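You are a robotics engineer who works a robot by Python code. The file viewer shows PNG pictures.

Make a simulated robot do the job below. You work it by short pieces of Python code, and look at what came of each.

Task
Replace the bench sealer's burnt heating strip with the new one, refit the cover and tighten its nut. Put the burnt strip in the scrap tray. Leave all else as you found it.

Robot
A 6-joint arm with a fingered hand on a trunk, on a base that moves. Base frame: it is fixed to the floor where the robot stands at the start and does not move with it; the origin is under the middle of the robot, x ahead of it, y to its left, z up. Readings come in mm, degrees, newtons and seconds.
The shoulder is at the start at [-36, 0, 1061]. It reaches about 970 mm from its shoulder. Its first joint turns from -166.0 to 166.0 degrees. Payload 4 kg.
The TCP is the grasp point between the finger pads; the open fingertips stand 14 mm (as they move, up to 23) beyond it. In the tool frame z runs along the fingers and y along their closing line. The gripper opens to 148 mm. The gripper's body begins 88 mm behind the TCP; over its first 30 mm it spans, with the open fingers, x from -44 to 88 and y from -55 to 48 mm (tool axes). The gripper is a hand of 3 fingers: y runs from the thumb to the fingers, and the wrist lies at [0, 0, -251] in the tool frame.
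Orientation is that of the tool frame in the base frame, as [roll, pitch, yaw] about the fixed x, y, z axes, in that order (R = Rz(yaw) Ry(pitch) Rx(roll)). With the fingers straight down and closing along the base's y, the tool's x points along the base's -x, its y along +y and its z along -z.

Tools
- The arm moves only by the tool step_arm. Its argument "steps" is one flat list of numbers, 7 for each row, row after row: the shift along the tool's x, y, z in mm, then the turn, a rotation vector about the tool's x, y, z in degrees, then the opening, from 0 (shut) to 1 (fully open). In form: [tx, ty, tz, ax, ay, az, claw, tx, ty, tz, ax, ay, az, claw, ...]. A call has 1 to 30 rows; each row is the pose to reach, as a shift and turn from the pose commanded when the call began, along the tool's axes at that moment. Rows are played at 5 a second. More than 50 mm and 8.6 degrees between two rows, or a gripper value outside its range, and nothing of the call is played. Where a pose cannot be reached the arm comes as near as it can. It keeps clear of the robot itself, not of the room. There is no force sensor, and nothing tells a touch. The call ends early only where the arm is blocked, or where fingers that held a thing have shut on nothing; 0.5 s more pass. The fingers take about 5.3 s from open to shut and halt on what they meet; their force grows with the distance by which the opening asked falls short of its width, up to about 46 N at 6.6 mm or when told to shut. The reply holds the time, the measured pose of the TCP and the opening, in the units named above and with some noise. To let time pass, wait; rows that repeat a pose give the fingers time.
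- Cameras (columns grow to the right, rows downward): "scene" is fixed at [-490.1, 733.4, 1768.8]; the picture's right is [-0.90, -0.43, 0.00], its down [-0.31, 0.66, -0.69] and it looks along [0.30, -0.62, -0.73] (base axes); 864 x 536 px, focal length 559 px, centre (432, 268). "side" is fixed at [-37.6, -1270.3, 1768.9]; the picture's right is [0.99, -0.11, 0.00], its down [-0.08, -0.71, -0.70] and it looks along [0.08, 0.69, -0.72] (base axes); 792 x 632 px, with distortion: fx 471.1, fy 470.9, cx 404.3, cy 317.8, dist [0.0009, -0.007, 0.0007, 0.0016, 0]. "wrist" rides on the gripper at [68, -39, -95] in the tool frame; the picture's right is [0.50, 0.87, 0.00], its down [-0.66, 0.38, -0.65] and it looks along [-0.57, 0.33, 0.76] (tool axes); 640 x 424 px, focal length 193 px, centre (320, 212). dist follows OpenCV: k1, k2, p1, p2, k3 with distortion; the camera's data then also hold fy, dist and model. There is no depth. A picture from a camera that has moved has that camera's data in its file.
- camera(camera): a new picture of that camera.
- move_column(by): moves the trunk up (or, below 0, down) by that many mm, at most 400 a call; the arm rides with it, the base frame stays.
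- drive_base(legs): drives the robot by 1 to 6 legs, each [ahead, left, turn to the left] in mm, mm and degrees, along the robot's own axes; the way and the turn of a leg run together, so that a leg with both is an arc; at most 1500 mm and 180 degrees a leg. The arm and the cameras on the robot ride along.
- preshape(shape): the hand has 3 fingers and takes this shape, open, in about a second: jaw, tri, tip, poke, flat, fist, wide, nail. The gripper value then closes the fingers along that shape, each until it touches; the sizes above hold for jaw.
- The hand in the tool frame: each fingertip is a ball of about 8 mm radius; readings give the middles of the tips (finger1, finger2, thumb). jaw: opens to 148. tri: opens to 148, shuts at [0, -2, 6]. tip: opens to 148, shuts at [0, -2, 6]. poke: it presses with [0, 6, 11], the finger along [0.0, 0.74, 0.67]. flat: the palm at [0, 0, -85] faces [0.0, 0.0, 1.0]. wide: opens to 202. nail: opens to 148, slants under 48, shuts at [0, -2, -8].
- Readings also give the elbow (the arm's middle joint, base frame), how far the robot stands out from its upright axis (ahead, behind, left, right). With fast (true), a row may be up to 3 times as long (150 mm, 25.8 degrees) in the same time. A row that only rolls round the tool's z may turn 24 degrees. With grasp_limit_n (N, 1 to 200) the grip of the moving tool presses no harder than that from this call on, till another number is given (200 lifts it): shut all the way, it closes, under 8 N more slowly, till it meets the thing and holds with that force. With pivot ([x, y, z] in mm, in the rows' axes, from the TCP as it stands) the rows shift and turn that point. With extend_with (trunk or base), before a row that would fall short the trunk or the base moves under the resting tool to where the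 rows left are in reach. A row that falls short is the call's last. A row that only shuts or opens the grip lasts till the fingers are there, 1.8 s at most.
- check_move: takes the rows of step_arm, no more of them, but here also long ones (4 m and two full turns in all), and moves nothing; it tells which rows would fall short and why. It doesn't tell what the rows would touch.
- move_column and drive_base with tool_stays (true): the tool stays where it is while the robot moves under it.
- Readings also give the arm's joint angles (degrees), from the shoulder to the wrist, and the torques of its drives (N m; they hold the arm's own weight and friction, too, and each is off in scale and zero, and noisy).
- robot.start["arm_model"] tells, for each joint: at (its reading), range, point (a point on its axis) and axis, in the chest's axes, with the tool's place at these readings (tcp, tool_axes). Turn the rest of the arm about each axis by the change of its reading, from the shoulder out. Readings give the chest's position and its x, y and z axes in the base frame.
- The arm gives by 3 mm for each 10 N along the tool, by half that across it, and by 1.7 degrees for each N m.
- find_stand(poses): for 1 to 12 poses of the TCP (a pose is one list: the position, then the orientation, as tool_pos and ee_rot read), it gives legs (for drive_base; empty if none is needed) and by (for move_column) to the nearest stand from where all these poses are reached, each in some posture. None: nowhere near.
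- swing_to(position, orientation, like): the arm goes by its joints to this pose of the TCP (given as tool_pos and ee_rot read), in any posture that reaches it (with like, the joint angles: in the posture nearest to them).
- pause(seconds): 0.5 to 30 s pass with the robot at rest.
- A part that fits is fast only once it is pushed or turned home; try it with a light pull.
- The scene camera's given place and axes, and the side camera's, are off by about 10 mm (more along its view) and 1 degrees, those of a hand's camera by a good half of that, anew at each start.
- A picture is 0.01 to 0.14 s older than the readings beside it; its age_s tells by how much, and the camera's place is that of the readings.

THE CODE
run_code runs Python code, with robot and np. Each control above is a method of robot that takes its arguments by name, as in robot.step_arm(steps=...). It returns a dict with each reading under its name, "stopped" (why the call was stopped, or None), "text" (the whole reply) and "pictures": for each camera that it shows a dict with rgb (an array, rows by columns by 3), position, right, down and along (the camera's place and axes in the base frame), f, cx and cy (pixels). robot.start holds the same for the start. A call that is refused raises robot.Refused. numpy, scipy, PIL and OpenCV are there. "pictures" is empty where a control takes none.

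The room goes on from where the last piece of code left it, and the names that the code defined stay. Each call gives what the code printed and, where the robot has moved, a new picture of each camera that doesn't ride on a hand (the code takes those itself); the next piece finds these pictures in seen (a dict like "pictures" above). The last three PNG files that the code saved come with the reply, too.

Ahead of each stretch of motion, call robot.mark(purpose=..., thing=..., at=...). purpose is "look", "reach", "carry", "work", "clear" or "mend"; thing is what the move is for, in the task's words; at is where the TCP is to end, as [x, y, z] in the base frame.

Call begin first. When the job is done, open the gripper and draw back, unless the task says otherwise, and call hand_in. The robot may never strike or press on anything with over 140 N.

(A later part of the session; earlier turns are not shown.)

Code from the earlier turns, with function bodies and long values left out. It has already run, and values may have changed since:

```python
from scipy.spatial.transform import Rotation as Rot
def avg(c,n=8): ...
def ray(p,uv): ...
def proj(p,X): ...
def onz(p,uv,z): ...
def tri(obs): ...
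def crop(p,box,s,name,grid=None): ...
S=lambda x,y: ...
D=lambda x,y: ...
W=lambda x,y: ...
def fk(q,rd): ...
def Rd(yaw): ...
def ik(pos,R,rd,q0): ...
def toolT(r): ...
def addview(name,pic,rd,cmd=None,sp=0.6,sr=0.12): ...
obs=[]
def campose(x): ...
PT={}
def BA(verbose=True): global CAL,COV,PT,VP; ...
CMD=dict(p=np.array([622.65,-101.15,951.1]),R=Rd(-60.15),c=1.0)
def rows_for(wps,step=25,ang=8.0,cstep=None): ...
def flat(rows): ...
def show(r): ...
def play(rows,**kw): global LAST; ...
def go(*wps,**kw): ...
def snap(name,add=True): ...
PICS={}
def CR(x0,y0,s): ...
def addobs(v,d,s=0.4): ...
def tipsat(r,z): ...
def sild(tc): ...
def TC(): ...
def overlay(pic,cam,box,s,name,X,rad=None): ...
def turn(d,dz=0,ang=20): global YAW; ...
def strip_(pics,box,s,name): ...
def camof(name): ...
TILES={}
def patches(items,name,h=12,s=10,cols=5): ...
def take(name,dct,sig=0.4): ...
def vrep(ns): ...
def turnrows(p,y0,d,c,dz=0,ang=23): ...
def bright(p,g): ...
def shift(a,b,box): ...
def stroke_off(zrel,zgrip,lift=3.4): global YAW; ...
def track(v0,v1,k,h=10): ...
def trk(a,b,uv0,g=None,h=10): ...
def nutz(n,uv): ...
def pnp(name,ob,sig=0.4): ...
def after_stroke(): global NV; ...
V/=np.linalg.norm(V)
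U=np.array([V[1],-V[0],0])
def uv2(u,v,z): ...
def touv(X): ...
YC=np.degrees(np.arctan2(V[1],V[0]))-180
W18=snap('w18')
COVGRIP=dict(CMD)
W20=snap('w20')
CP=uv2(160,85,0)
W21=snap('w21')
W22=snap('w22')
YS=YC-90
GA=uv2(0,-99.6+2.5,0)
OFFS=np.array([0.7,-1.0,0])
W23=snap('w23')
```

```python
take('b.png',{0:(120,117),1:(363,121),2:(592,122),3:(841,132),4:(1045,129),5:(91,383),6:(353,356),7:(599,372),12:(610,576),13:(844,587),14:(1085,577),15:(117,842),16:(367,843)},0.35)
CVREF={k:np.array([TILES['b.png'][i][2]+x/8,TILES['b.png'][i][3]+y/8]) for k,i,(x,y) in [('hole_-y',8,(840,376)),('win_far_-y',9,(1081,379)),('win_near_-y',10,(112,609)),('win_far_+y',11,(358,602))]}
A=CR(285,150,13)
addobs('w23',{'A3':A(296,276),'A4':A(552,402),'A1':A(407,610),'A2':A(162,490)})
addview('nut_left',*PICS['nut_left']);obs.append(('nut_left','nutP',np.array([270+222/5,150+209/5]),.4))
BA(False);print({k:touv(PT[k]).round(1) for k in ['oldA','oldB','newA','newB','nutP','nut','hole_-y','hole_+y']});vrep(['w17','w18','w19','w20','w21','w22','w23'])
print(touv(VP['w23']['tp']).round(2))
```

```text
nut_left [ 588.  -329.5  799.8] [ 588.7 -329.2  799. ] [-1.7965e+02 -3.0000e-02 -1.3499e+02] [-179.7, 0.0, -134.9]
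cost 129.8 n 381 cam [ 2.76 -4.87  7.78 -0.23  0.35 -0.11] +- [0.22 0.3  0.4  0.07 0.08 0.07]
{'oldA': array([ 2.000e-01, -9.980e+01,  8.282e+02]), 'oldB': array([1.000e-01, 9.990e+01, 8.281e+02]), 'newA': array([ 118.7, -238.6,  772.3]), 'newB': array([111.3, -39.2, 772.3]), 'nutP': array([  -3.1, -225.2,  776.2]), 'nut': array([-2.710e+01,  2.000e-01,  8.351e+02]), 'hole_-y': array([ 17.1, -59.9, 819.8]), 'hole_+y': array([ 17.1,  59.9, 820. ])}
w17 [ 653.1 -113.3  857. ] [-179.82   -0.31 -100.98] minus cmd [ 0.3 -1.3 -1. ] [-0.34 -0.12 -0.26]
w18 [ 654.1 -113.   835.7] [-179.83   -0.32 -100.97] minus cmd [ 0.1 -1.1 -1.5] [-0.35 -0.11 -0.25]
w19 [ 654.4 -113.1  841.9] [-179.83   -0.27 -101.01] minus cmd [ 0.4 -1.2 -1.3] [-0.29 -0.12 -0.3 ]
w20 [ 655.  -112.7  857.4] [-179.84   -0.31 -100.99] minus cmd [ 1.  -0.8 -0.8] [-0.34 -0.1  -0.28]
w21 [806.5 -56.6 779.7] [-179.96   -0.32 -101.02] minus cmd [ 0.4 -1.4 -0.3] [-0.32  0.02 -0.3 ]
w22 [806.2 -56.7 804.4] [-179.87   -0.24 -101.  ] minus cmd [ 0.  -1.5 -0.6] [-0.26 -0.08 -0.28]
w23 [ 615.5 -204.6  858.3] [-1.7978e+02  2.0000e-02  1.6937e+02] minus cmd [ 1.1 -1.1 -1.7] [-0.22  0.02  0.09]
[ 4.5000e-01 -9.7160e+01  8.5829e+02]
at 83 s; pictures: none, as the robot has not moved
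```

```python
p=CMD['p']-0.25*U
go(dict(p=np.r_[p[:2],838],step=11,w=32),dict(p=np.r_[p[:2],832.0],step=6),dict(w=0),grasp_limit_n=25)
W24=snap('w24');SGRIP=dict(CMD)
robot.mark(purpose='carry',thing='burnt strip',at=list(uv2(216,-228,778).round(0)))
go(dict(p=CMD['p']+[0,0,4],step=2))
W25=snap('w25')
crop(W24,(240,140,560,340),4,'a.png',20)
crop(W25,(240,140,560,340),4,'b.png',20)
strip_([W24,W25],(455,250,525,310),9,'c.png')
```

```text
t 85.4 stopped None pos [613.0, -209.0, 831.2] cmd [ 614.2 -203.4  832. ] rot [-179.7, -0.1, 169.4] cmd [180.    0.  169.3] w 14.3
  q [4.9, 18.2, 0.0, 125.0, 1.1, 27.0, -85.5] tau [-4.85, -16.19, -0.41, -5.53, 1.4, -0.17, 0.11] tips [[11.9, 1.0, 2.9], [-12.8, -0.3, 3.1], [0.1, -11.0, 3.1]] trunk [-213.0, 104.0]
w24 [ 613.  -209.   831.2] [ 613.4 -207.2  831. ] [-1.7970e+02 -1.3000e-01  1.6944e+02] [-179.7, -0.1, 169.4]
t 86.2 stopped None pos [612.7, -207.5, 834.7] cmd [ 614.2 -203.4  836. ] rot [-179.7, -0.1, 169.4] cmd [180.    0.  169.3] w 14.0
  q [4.9, 17.7, 0.0, 124.9, 1.0, 27.6, -85.4] tau [-5.8, -16.33, -0.31, -5.93, 1.44, -0.11, 0.14] tips [[11.9, 1.0, 2.9], [-12.6, 1.2, 3.5], [0.1, -11.0, 3.1]] trunk [-213.0, 104.0]
w25 [ 612.7 -207.5  834.7] [ 613.9 -207.4  835. ] [-1.7967e+02 -1.1000e-01  1.6940e+02] [-179.7, -0.1, 169.4]
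at 86 s; pictures: scene, side, a.png, b.png, c.png
```

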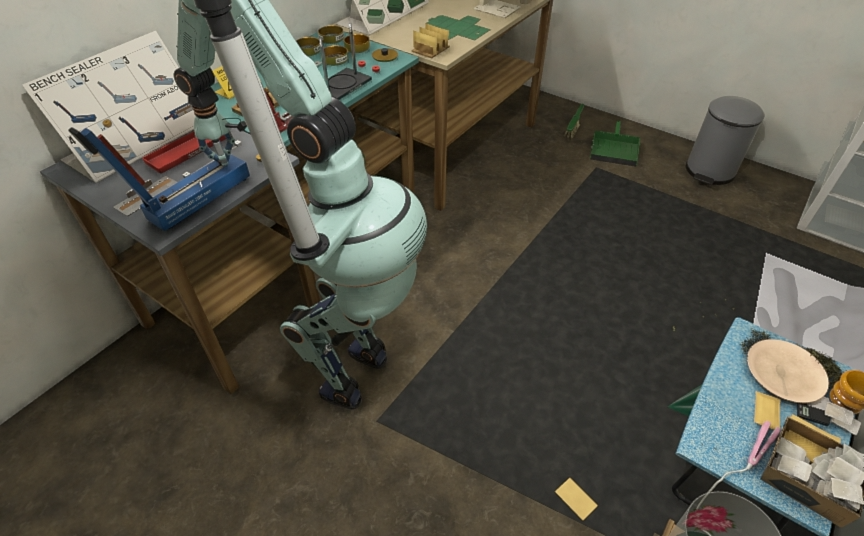

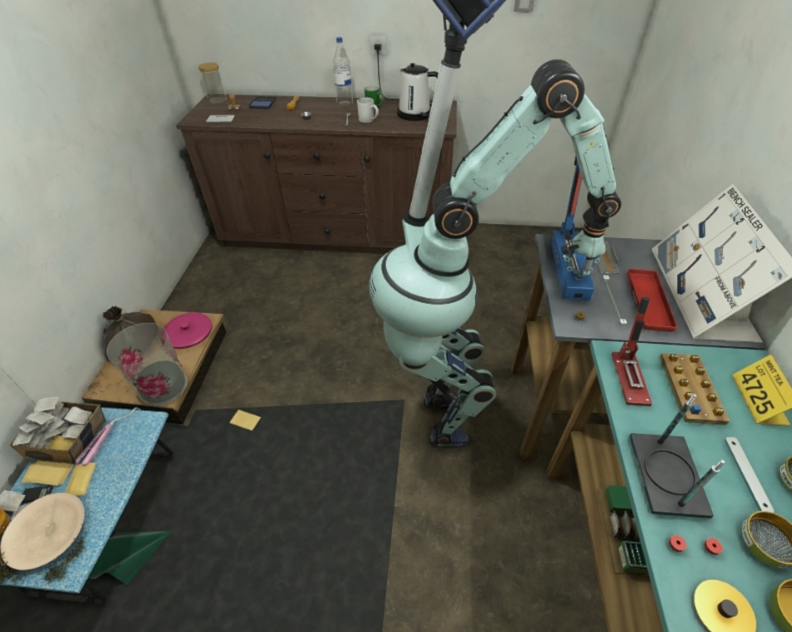

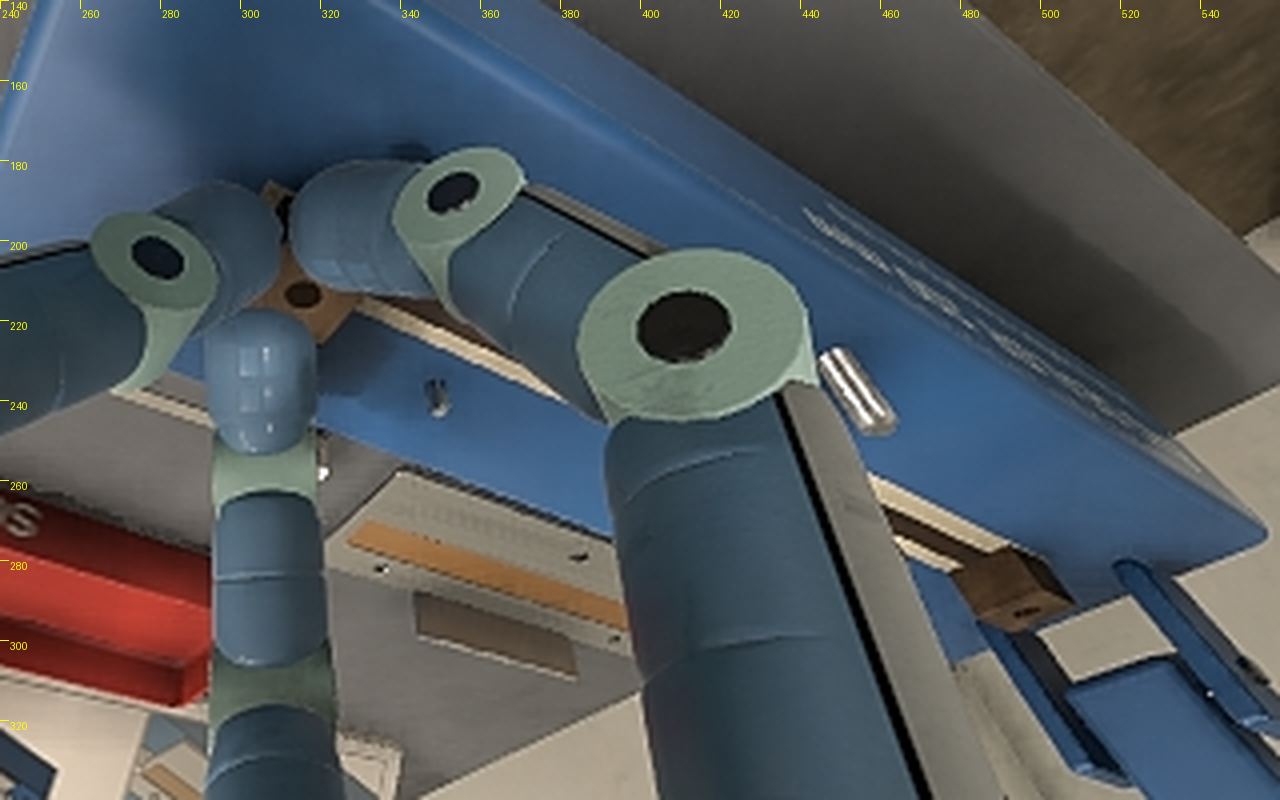

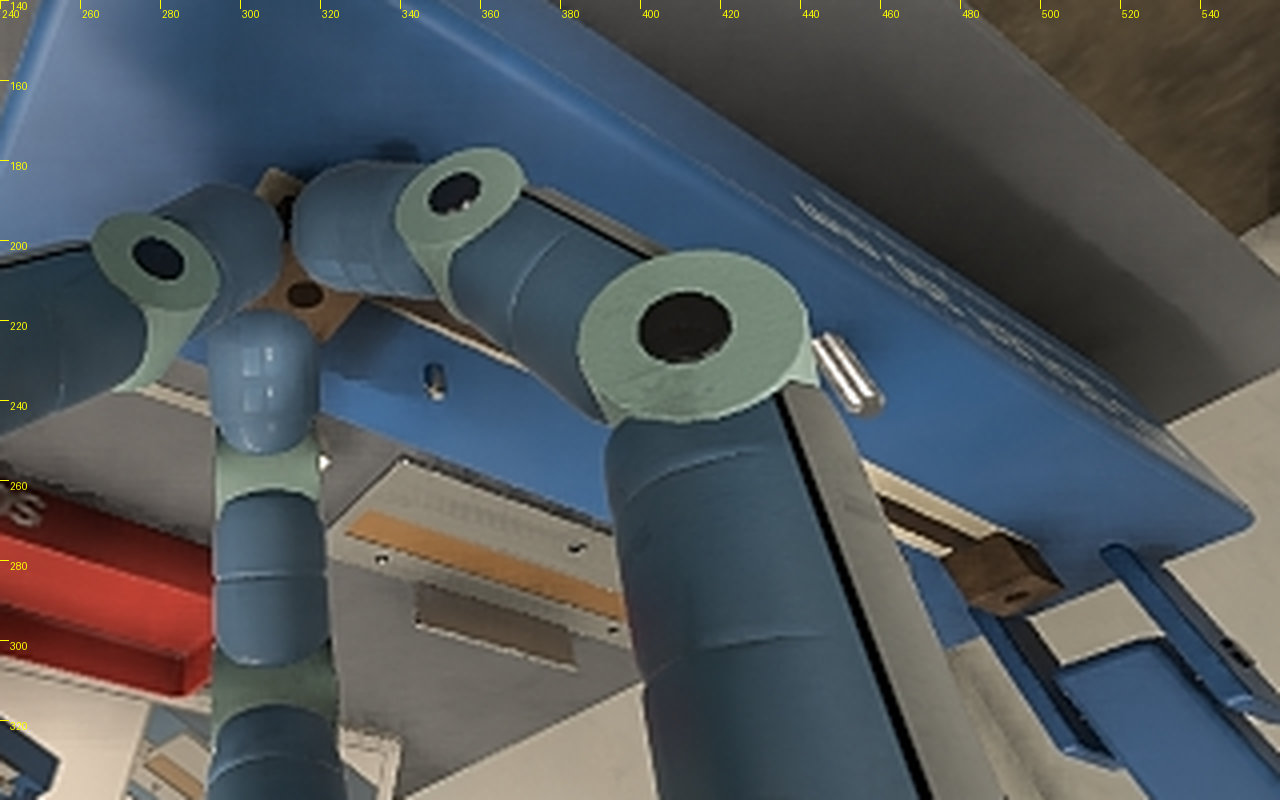

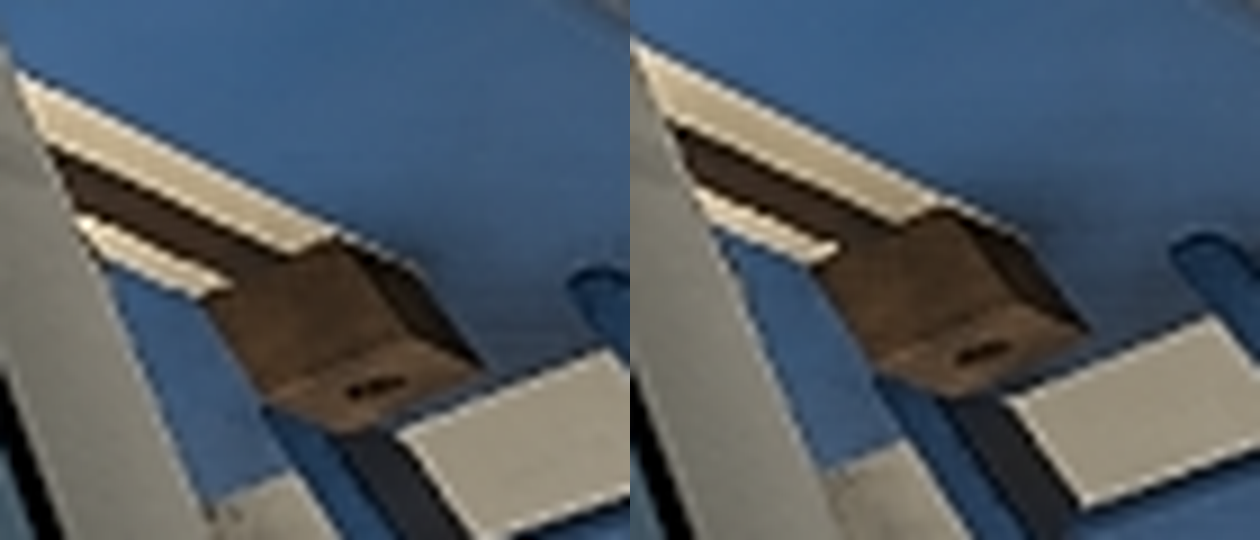

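```python
go(dict(p=CMD['p']-3.6*V,step=2),dict(p=CMD['p']-3.6*V+[0,0,1.5],step=2))
W26=snap('w26')
crop(W26,(240,140,560,340),4,'b.png',20)
strip_([W25,W26],(455,250,525,310),9,'c.png')
```

```text
t 87.2 stopped None pos [614.0, -209.2, 836.2] cmd [ 613.5 -206.9  837.5] rot [-179.7, 0.0, 169.3] cmd [180.    0.  169.3] w 14.0
  q [5.3, 17.4, 0.0, 124.9, 1.4, 27.8, -86.1] tau [-2.01, -15.92, -0.38, -5.23, 0.56, 0.11, 0.05] tips [[11.0, 3.6, 3.1], [-12.3, 2.3, 4.0], [0.0, -10.2, 4.1]] trunk [-213.0, 104.0]
w26 [ 614.  -209.2  836.2] [ 613.8 -209.6  837. ] [-1.7970e+02 -1.1000e-01  1.6943e+02] [-179.7, 0.0, 169.3]
at 87 s; pictures: scene, side, b.png, c.png
```

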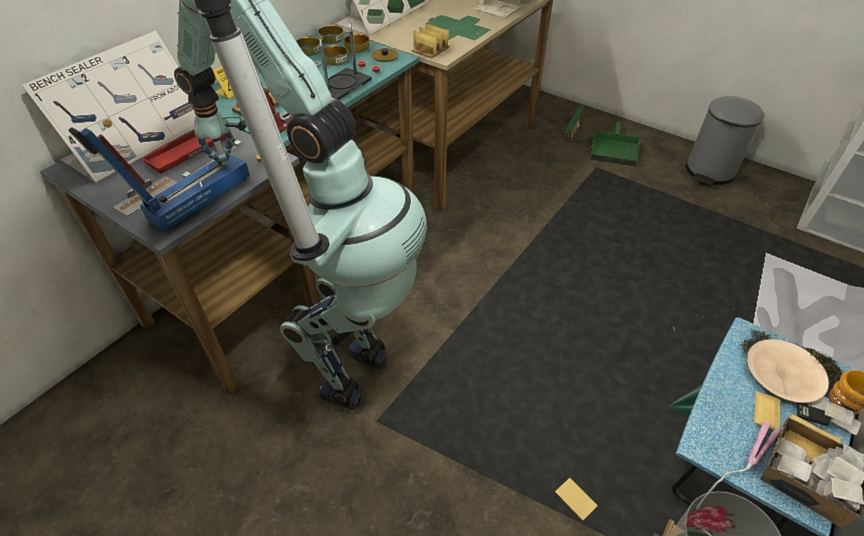

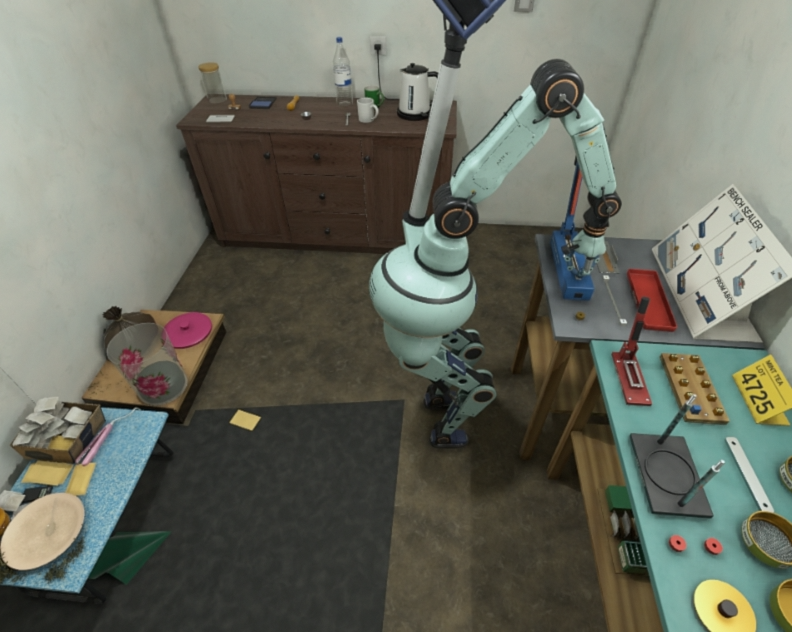

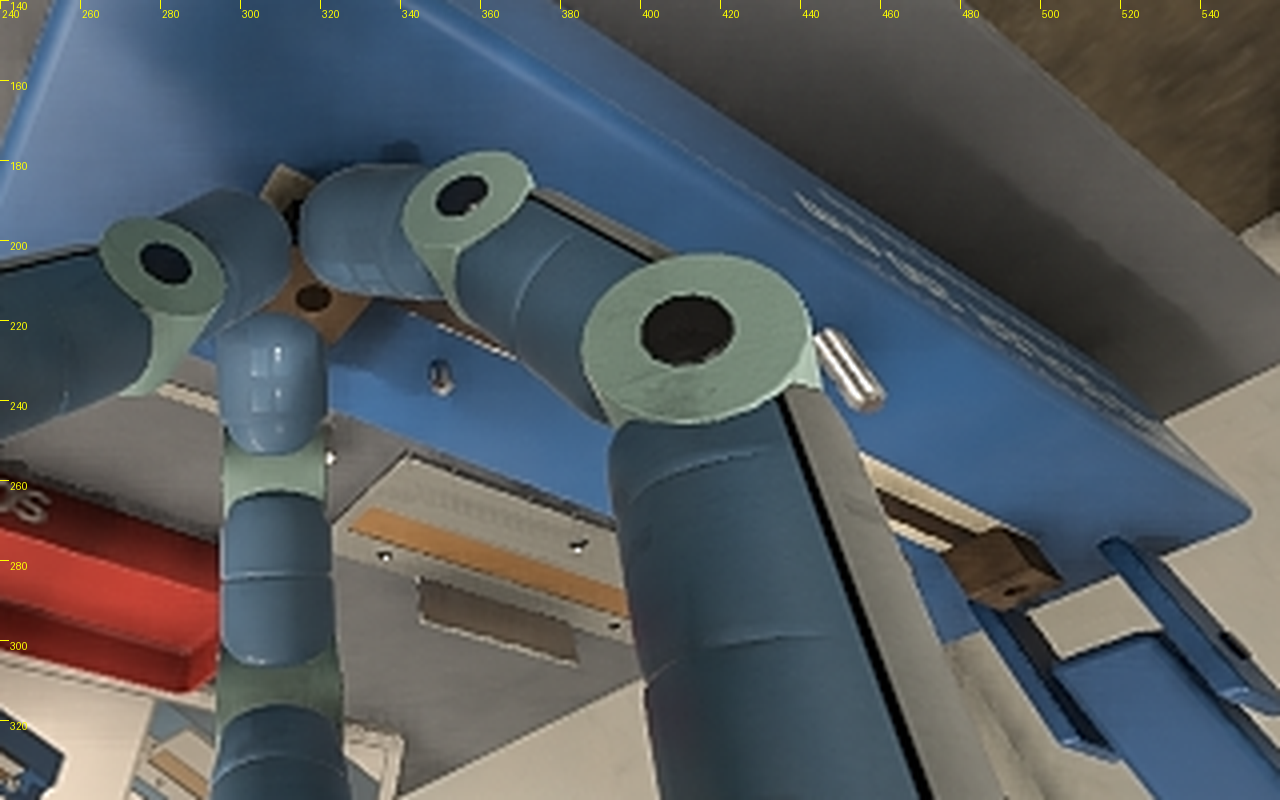

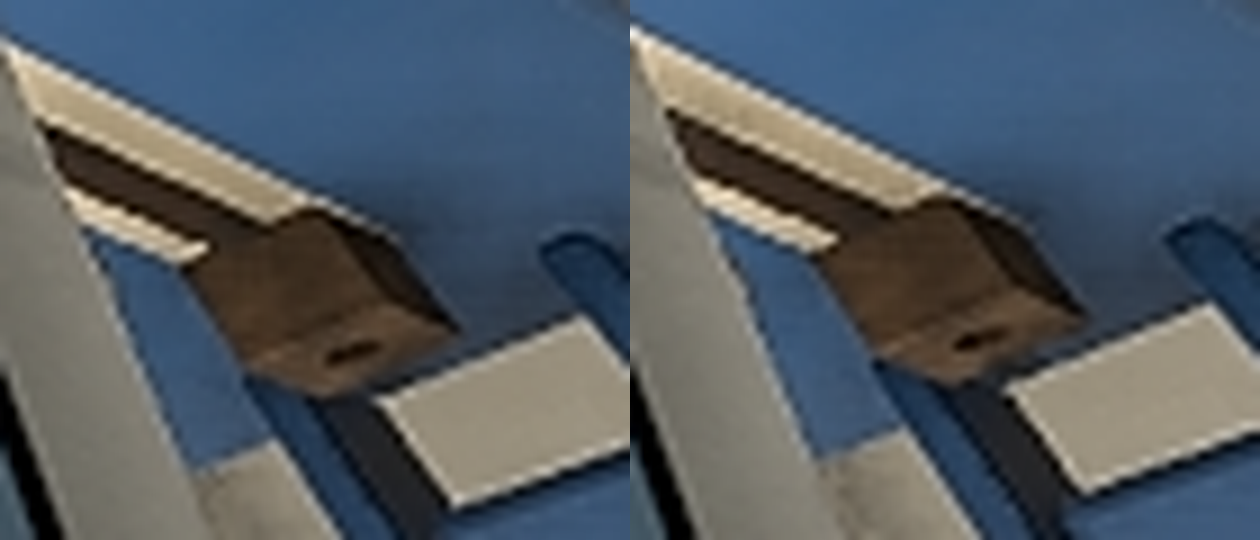

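```python
def tilt(R,ax,deg): return Rot.from_rotvec(np.array(ax)*np.radians(deg)).as_matrix()@R
go(dict(p=CMD['p']-1.5*V+[0,0,1],step=2),dict(p=CMD['p']-1.7*V+[0,0,7],R=tilt(CMD['R'],U,1.5),step=2))
W27=snap('w27')
crop(W27,(240,140,560,340),4,'b.png',20)
strip_([W26,W27],(455,250,525,310),9,'c.png')
```

```text
t 88.7 stopped None pos [613.3, -211.2, 844.3] cmd [ 613.2 -208.6  844.5] rot [178.8, 0.1, 169.3] cmd [178.5   0.  169.3] w 13.1
  q [6.4, 16.4, 0.0, 125.1, 4.6, 28.4, -89.8] tau [-1.48, -15.39, -0.37, -5.08, 0.25, 0.14, 0.14] tips [[13.0, 4.8, 3.1], [-13.3, 4.1, 3.2], [-0.3, -7.2, 4.0]] trunk [-213.0, 104.0]
w27 [ 613.3 -211.2  844.3] [ 614.4 -211.5  843.2] [178.95   0.19 169.33] [178.8, 0.1, 169.3]
at 89 s; pictures: scene, side, b.png, c.png
```

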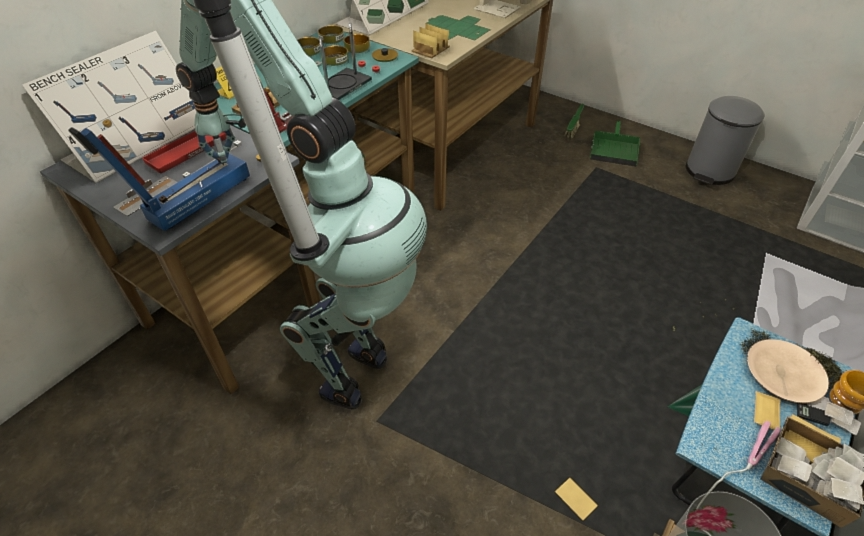

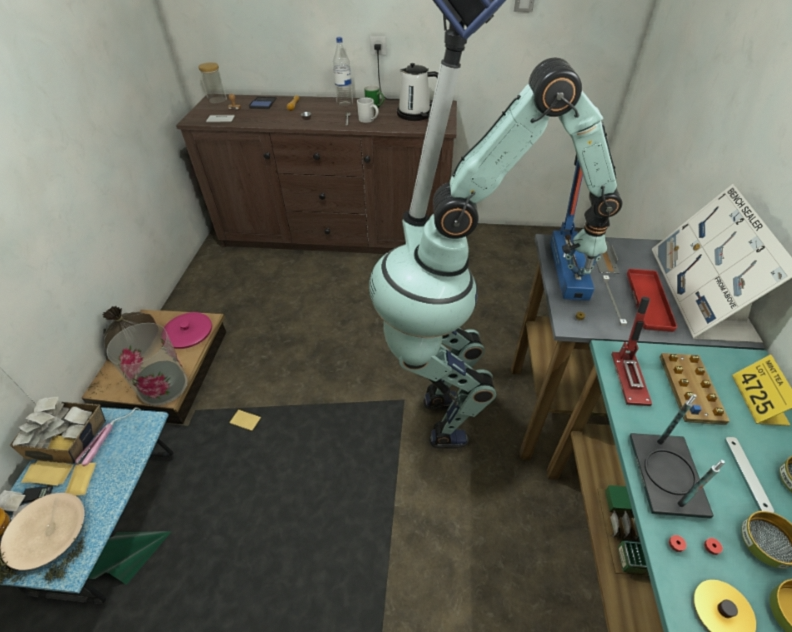

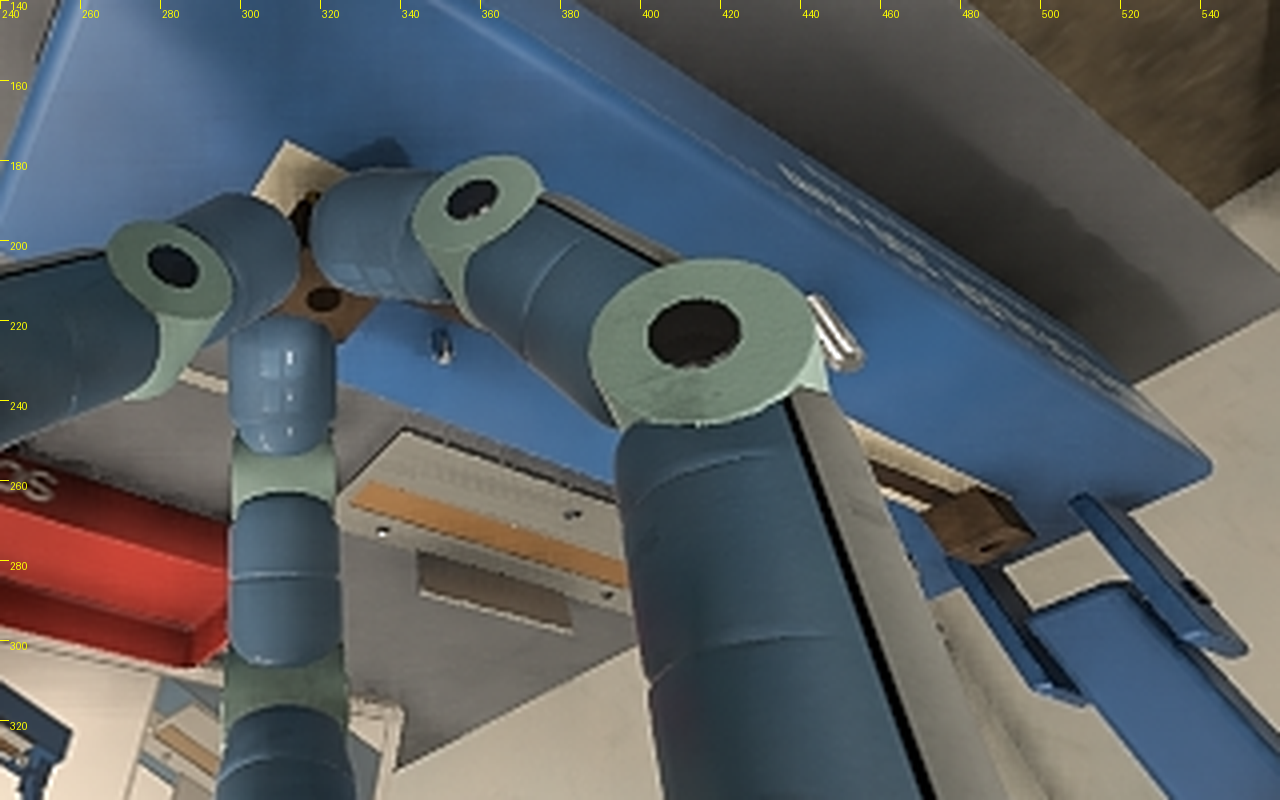

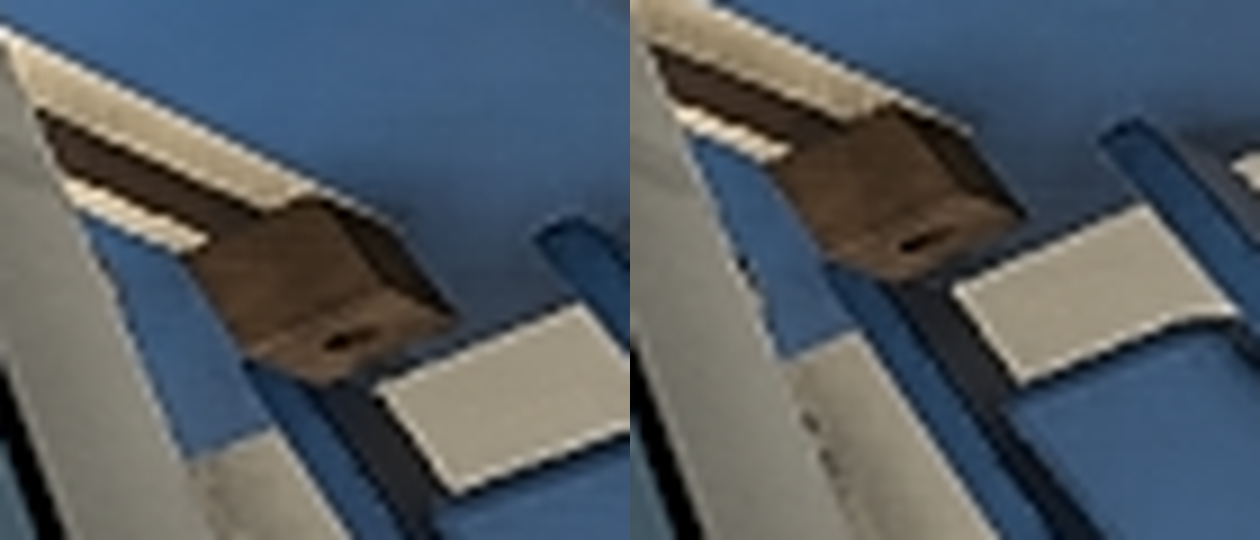

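```python
go(dict(p=CMD['p']-3.0*V+[0,0,1],step=1))
W28=snap('w28')
crop(W28,(240,140,560,340),4,'b.png',20)
strip_([W27,W28],(455,240,525,300),9,'c.png')
```

```text
t 90.0 stopped None pos [613.7, -213.4, 845.4] cmd [ 612.6 -211.6  845.5] rot [178.8, 0.1, 169.4] cmd [178.5   0.  169.3] w 12.7
  q [6.8, 16.3, 0.0, 125.1, 4.7, 28.5, -90.4] tau [-0.01, -15.26, -0.41, -5.09, -0.14, 0.11, 0.13] tips [[12.3, 6.0, 4.0], [-13.0, 6.2, 5.2], [-0.3, -7.2, 4.0]] trunk [-213.0, 104.0]
w28 [ 613.7 -213.4  845.4] [ 614.  -212.   845.2] [1.7887e+02 1.5000e-01 1.6944e+02] [178.8, 0.1, 169.4]
at 90 s; pictures: scene, side, b.png, c.png
```

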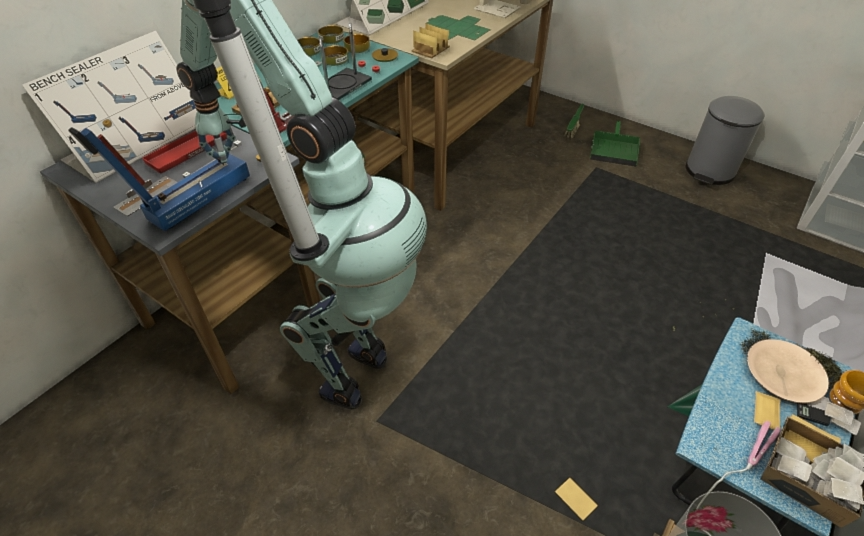

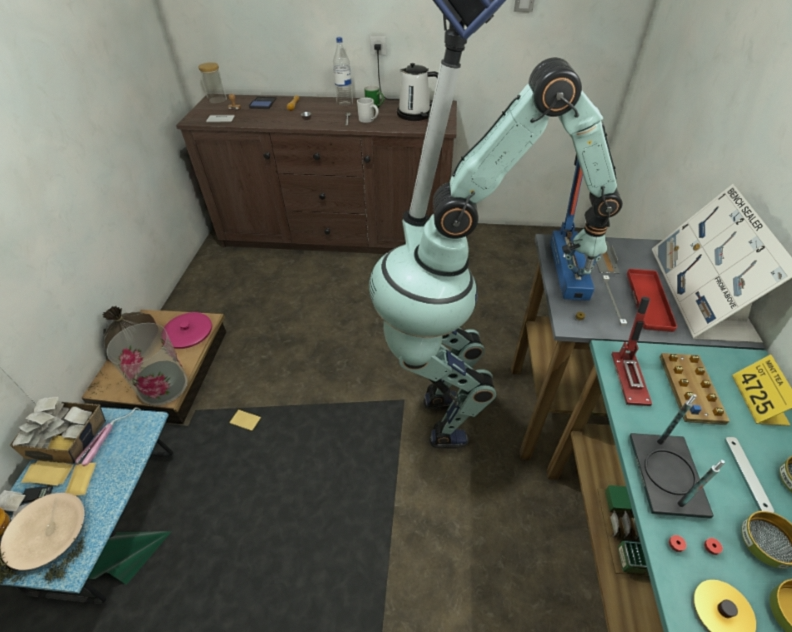

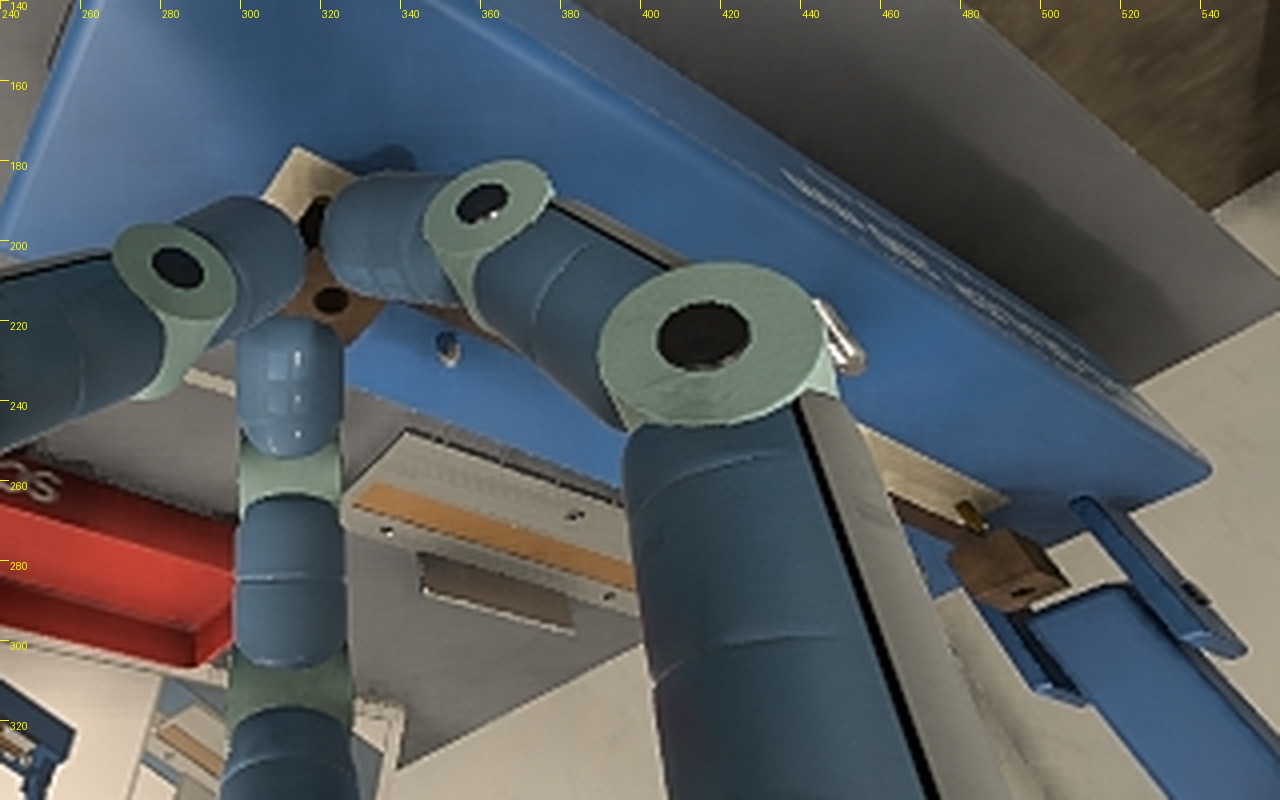

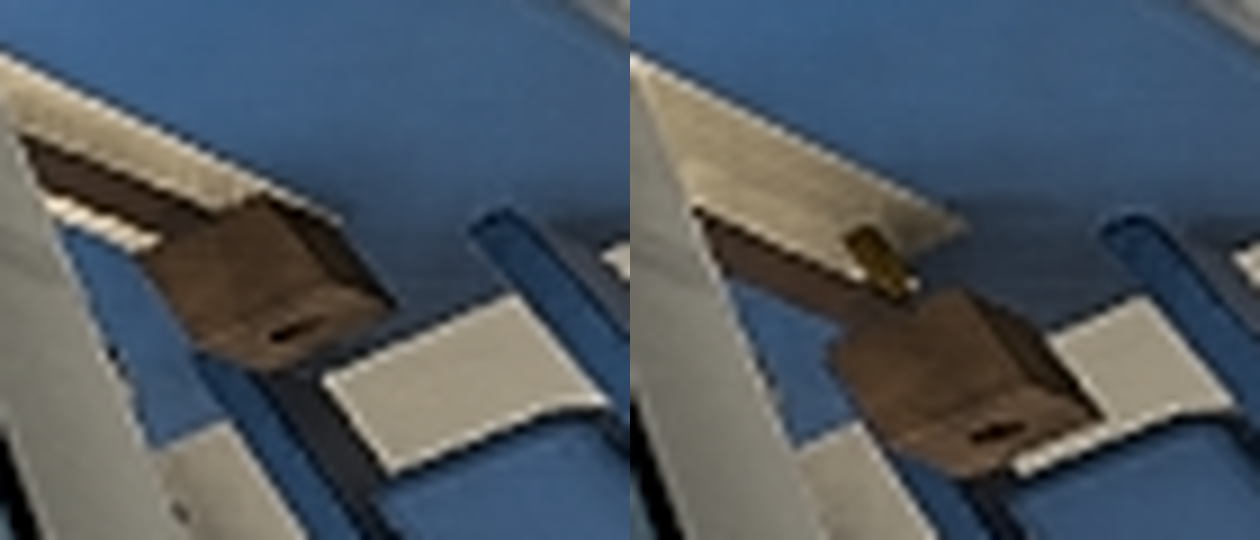

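```python
Z=np.array([0,0,1.])
RT=tilt(CMD['R'],Z,-3.1);TV=tilt(np.eye(3),Z,-3.1)@V
TP=uv2(223,-131,0)-TV*95.5
p=CMD['p'].copy()
go(dict(p=p+[0,0,10],step=5),dict(p=p+[15,-12,18],step=15),dict(p=TP+[-15,12,855],R=RT,step=28),dict(p=TP+[0,0,835],step=15),dict(p=TP+[0,0,812],step=12))
W29=snap('w29')
crop(W29,(0,0,640,424),2,'c.png',20)
tc=TC()
for uv in [(284.5,206.8),(243.5,190.5),(154.3,218.3)]:
    o,d=ray(tc,uv);print((o+d*(9.5-o[0])/d[0]).round(1))
```

```text
t 93.6 stopped None pos [805.6, -372.7, 811.2] cmd [ 805.1 -372.   812. ] rot [178.6, 0.2, 166.3] cmd [178.5   0.  166.2] w 12.8
  q [19.6, 45.4, 0.0, 73.2, 6.0, 52.0, -99.6] tau [1.15, -24.25, -0.34, -7.36, -0.1, 0.1, 0.09] tips [[12.3, 6.0, 4.0], [-13.1, 5.0, 4.4], [-0.3, -7.2, 4.0]] trunk [-213.0, 104.0]
w29 [ 805.6 -372.7  811.2] [ 806.2 -372.8  811.2] [1.7856e+02 1.7000e-01 1.6636e+02] [178.6, 0.2, 166.3]
[  9.5 -21.  -15.5]
[  9.5 -40.3 -16.1]
[  9.5 -58.7 -43.8]
at 94 s; pictures: scene, side, c.png
```

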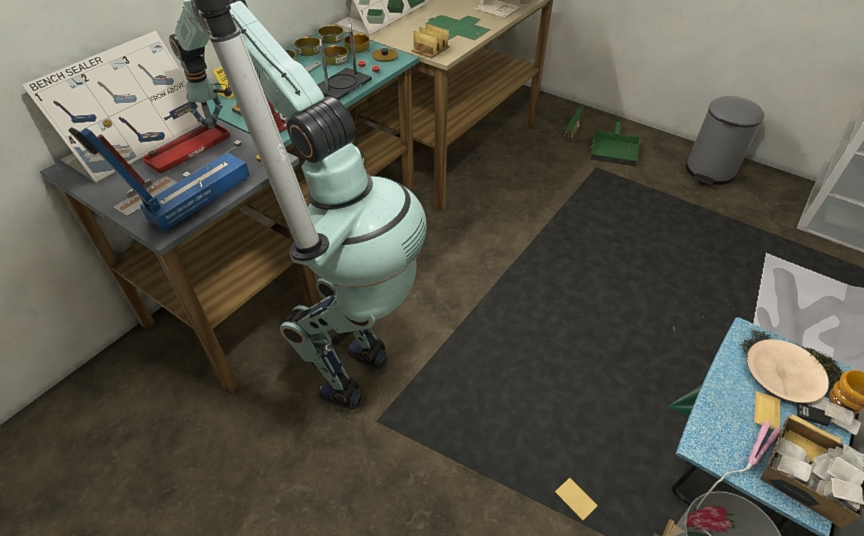

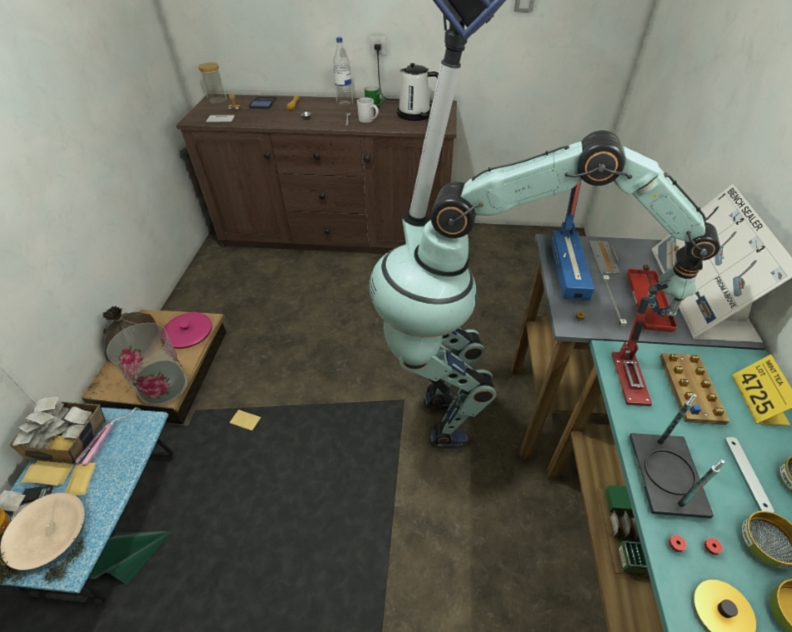

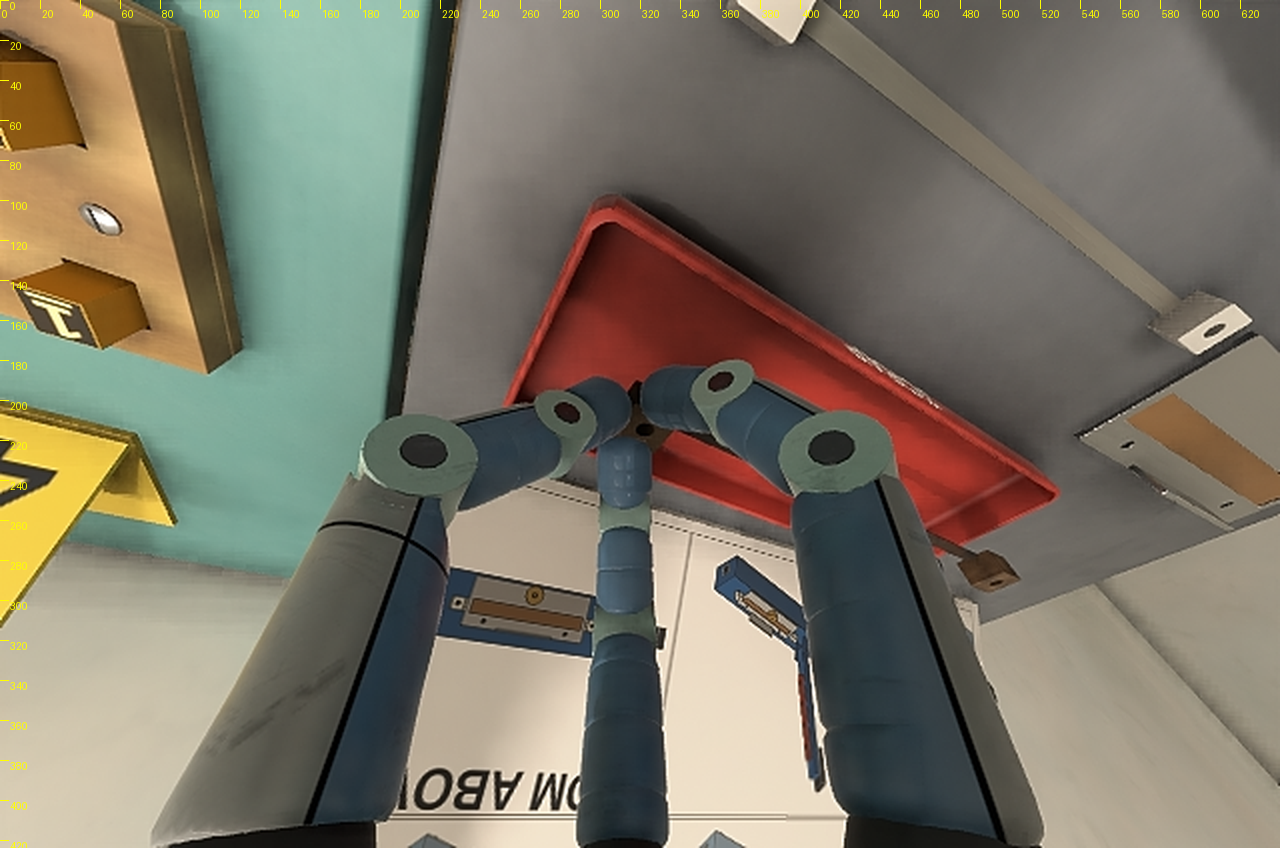

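```python
crop(W29,(440,215,550,305),10,'a.png',10)
crop(W29,(240,85,360,235),7,'b.png',10)
c_=camof('w29')
for z in [778,780,782]:
    print(z,[touv(onz(c_,q,z)).round(1)[:2] for q in [(299,112),(262,199),(294,104),(253,199),(524,246),(530,247),(500,261),(500,264.5)]])
# rim height from two views of the near outer edge
print([touv(onz(VP['w16'],q,z)).round(1) for z in (778,782) for q in [(0,172),(110,268)]])
print([touv(onz(VP['w5'],q,z)).round(1) for z in (778,782) for q in [(575,175),(630,180)]])
def inhand(uvA,uvB,zA=2.6,L=199.8):
    tc=TC();o,d=ray(tc,uvA);A_=o+d*(zA-o[2])/d[2]
    o,d=ray(tc,uvB);b=(o-A_)@d;t=-b+np.sqrt(b*b-((o-A_)@(o-A_)-L*L));return A_,o+d*t
a,b=inhand((322.6,215),(498,290.8));print(a,b,touv(c_['tp']+c_['tR']@a),touv(c_['tp']+c_['tR']@b),touv(c_['tp']))
print(inhand((322.6,215),(495.2,288)))
```

```text
778 [array([ 180. , -255.5]), array([ 249.4, -256.6]), array([ 177.5, -259.5]), array([ 252.4, -262.7]), array([191.4,  -3. ]), array([189.5,   4.6]), array([218.4,   1.9]), array([222.6,   9.1])]
780 [array([ 179.4, -255.6]), array([ 247.6, -256.7]), array([ 177. , -259.6]), array([ 250.6, -262.7]), array([190.6,  -7.3]), array([1.888e+02, 1.000e-01]), array([217.2,  -2.6]), array([221.4,   4.5])]
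782 [array([ 178.9, -255.7]), array([ 245.9, -256.7]), array([ 176.5, -259.6]), array([ 248.9, -262.7]), array([189.9, -11.7]), array([188.1,  -4.4]), array([216.1,  -7. ]), array([ 2.201e+02, -1.000e-01])]
[array([ 183.5, -256.1,  778. ]), array([ 196.9, -154.6,  778. ]), array([ 175.9, -257.8,  782. ]), array([ 188.8, -160.3,  782. ])]
[array([193.5,  -3.5, 778. ]), array([246.4,  -7.7, 778. ]), array([187.4,  -1.2, 782. ]), array([238.7,  -5.3, 782. ])]
[0.17958807 5.76642027 2.6       ] [ -1.04414181 205.54949012   4.89510056] [ 218.87532322 -221.15424317  808.75260109] [230.38986316 -21.70413891 811.41929985] [ 218.7461775  -226.98449747  811.20928804]
(array([0.17958807, 5.76642027, 2.6       ]), array([ -1.60024476, 205.48578959,   7.98940739]))
at 94 s; pictures: a.png, b.png
```

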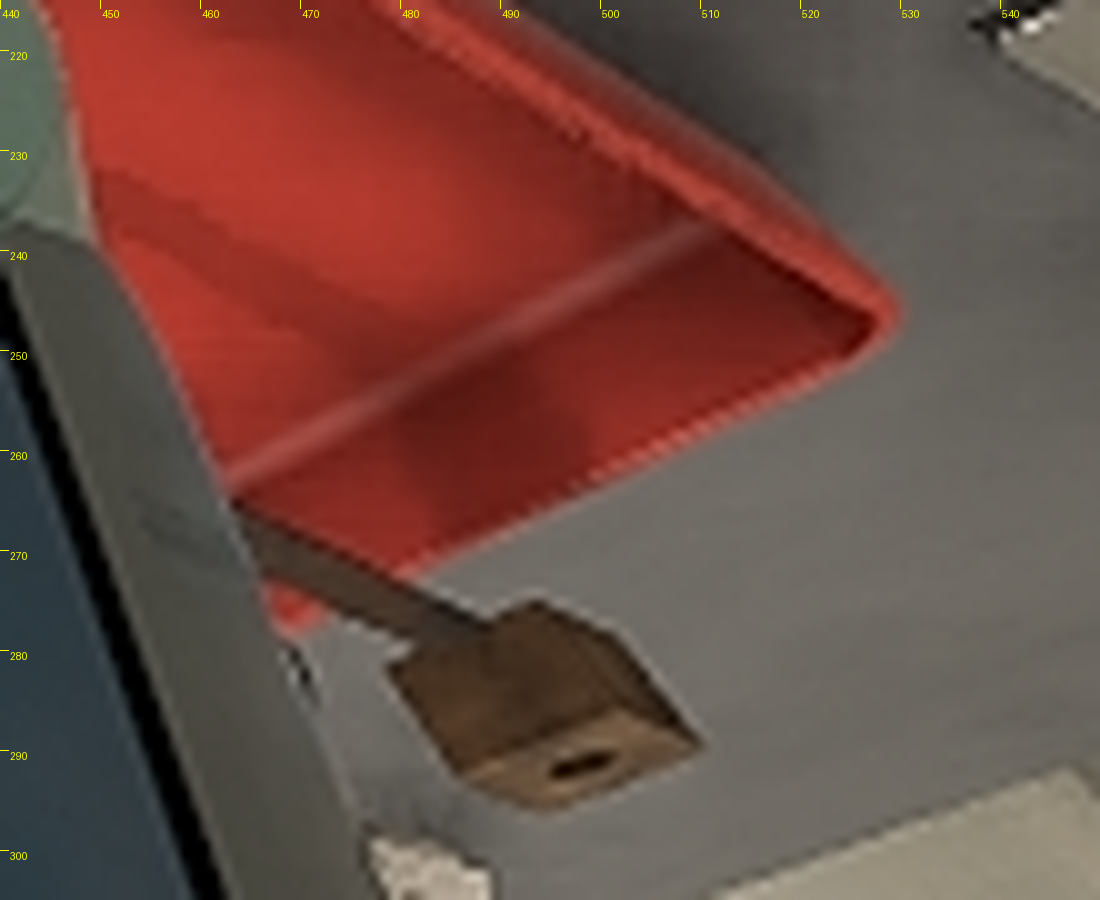

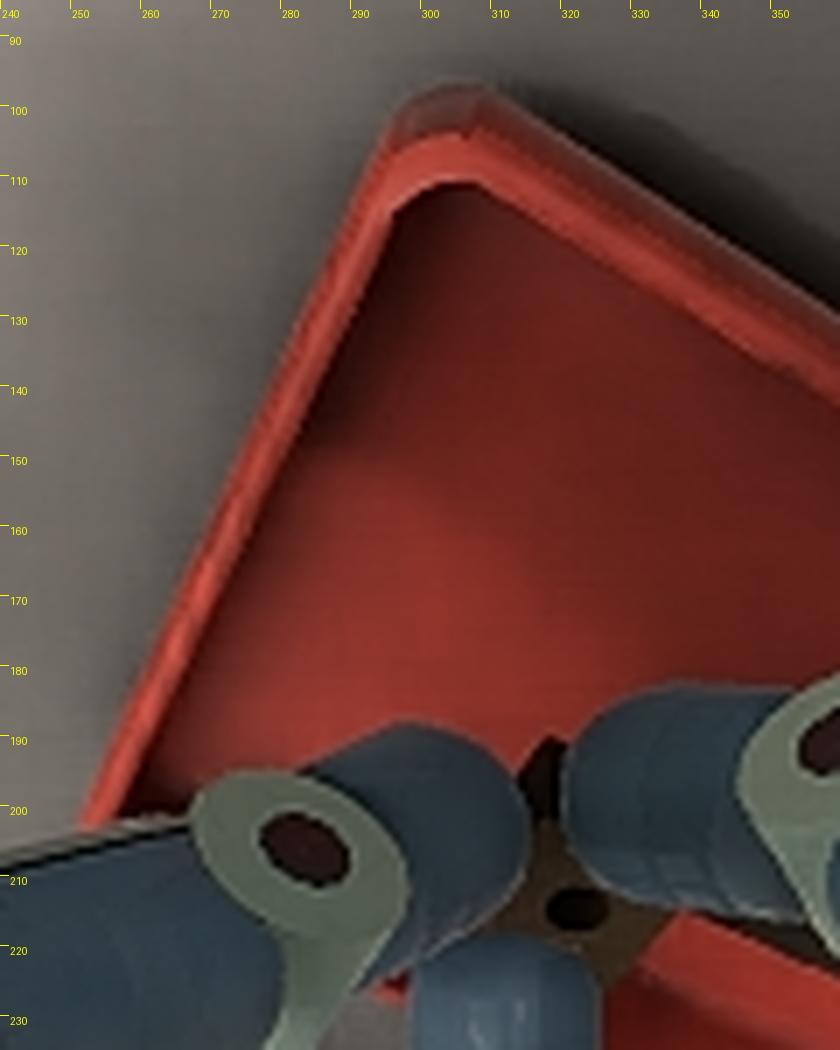

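```python
RL=tilt(Rd(YS-3.1),U,-0.3)
go(dict(p=TP+TV*1.0+[0,0,786],step=13),dict(p=TP+TV*1.2+[0,0,779.8],R=RL,step=4))
W30=snap('w30',False)
robot.mark(purpose='clear',thing='burnt strip',at=list((TP+[0,0,810]).round(0)))
go(dict(w=23),dict(p=TP+TV*3+[0,0,787],step=4),dict(p=TP+TV*3+[0,0,808],step=11,w=30))
W31=snap('w31')
crop(W30,(0,0,640,424),2,'b.png',20)
crop(W31,(0,0,640,424),2,'c.png',20)
```

```text
t 95.0 stopped None pos [806.8, -372.2, 779.9] cmd [ 805.4 -370.8  779.8] rot [-179.5, 0.4, 166.4] cmd [-179.7    0.   166.2] w 12.8
  q [18.6, 48.2, 0.0, 73.3, 3.7, 48.6, -97.3] tau [0.92, -25.49, -0.41, -6.66, -0.22, 0.05, 0.14] tips [[12.3, 6.0, 4.0], [-13.1, 5.0, 4.4], [-0.3, -7.2, 4.0]] trunk [-213.0, 104.0]
t 96.9 stopped None pos [807.1, -370.9, 808.4] cmd [ 805.8 -369.1  808. ] rot [-179.5, 0.4, 166.3] cmd [-179.7    0.   166.2] w 30.6
  q [18.6, 45.4, 0.0, 73.7, 3.6, 51.0, -97.1] tau [1.02, -24.68, -0.42, -7.35, -0.22, 0.14, 0.14] tips [[19.5, 10.6, 6.5], [-19.3, 11.1, 6.6], [0.2, -22.6, 6.5]] trunk [-213.0, 104.0]
w31 [ 807.1 -370.9  808.4] [ 806.6 -370.4  807.5] [-179.47    0.35  166.39] [-179.5, 0.4, 166.3]
at 97 s; pictures: scene, side, b.png, c.png
```

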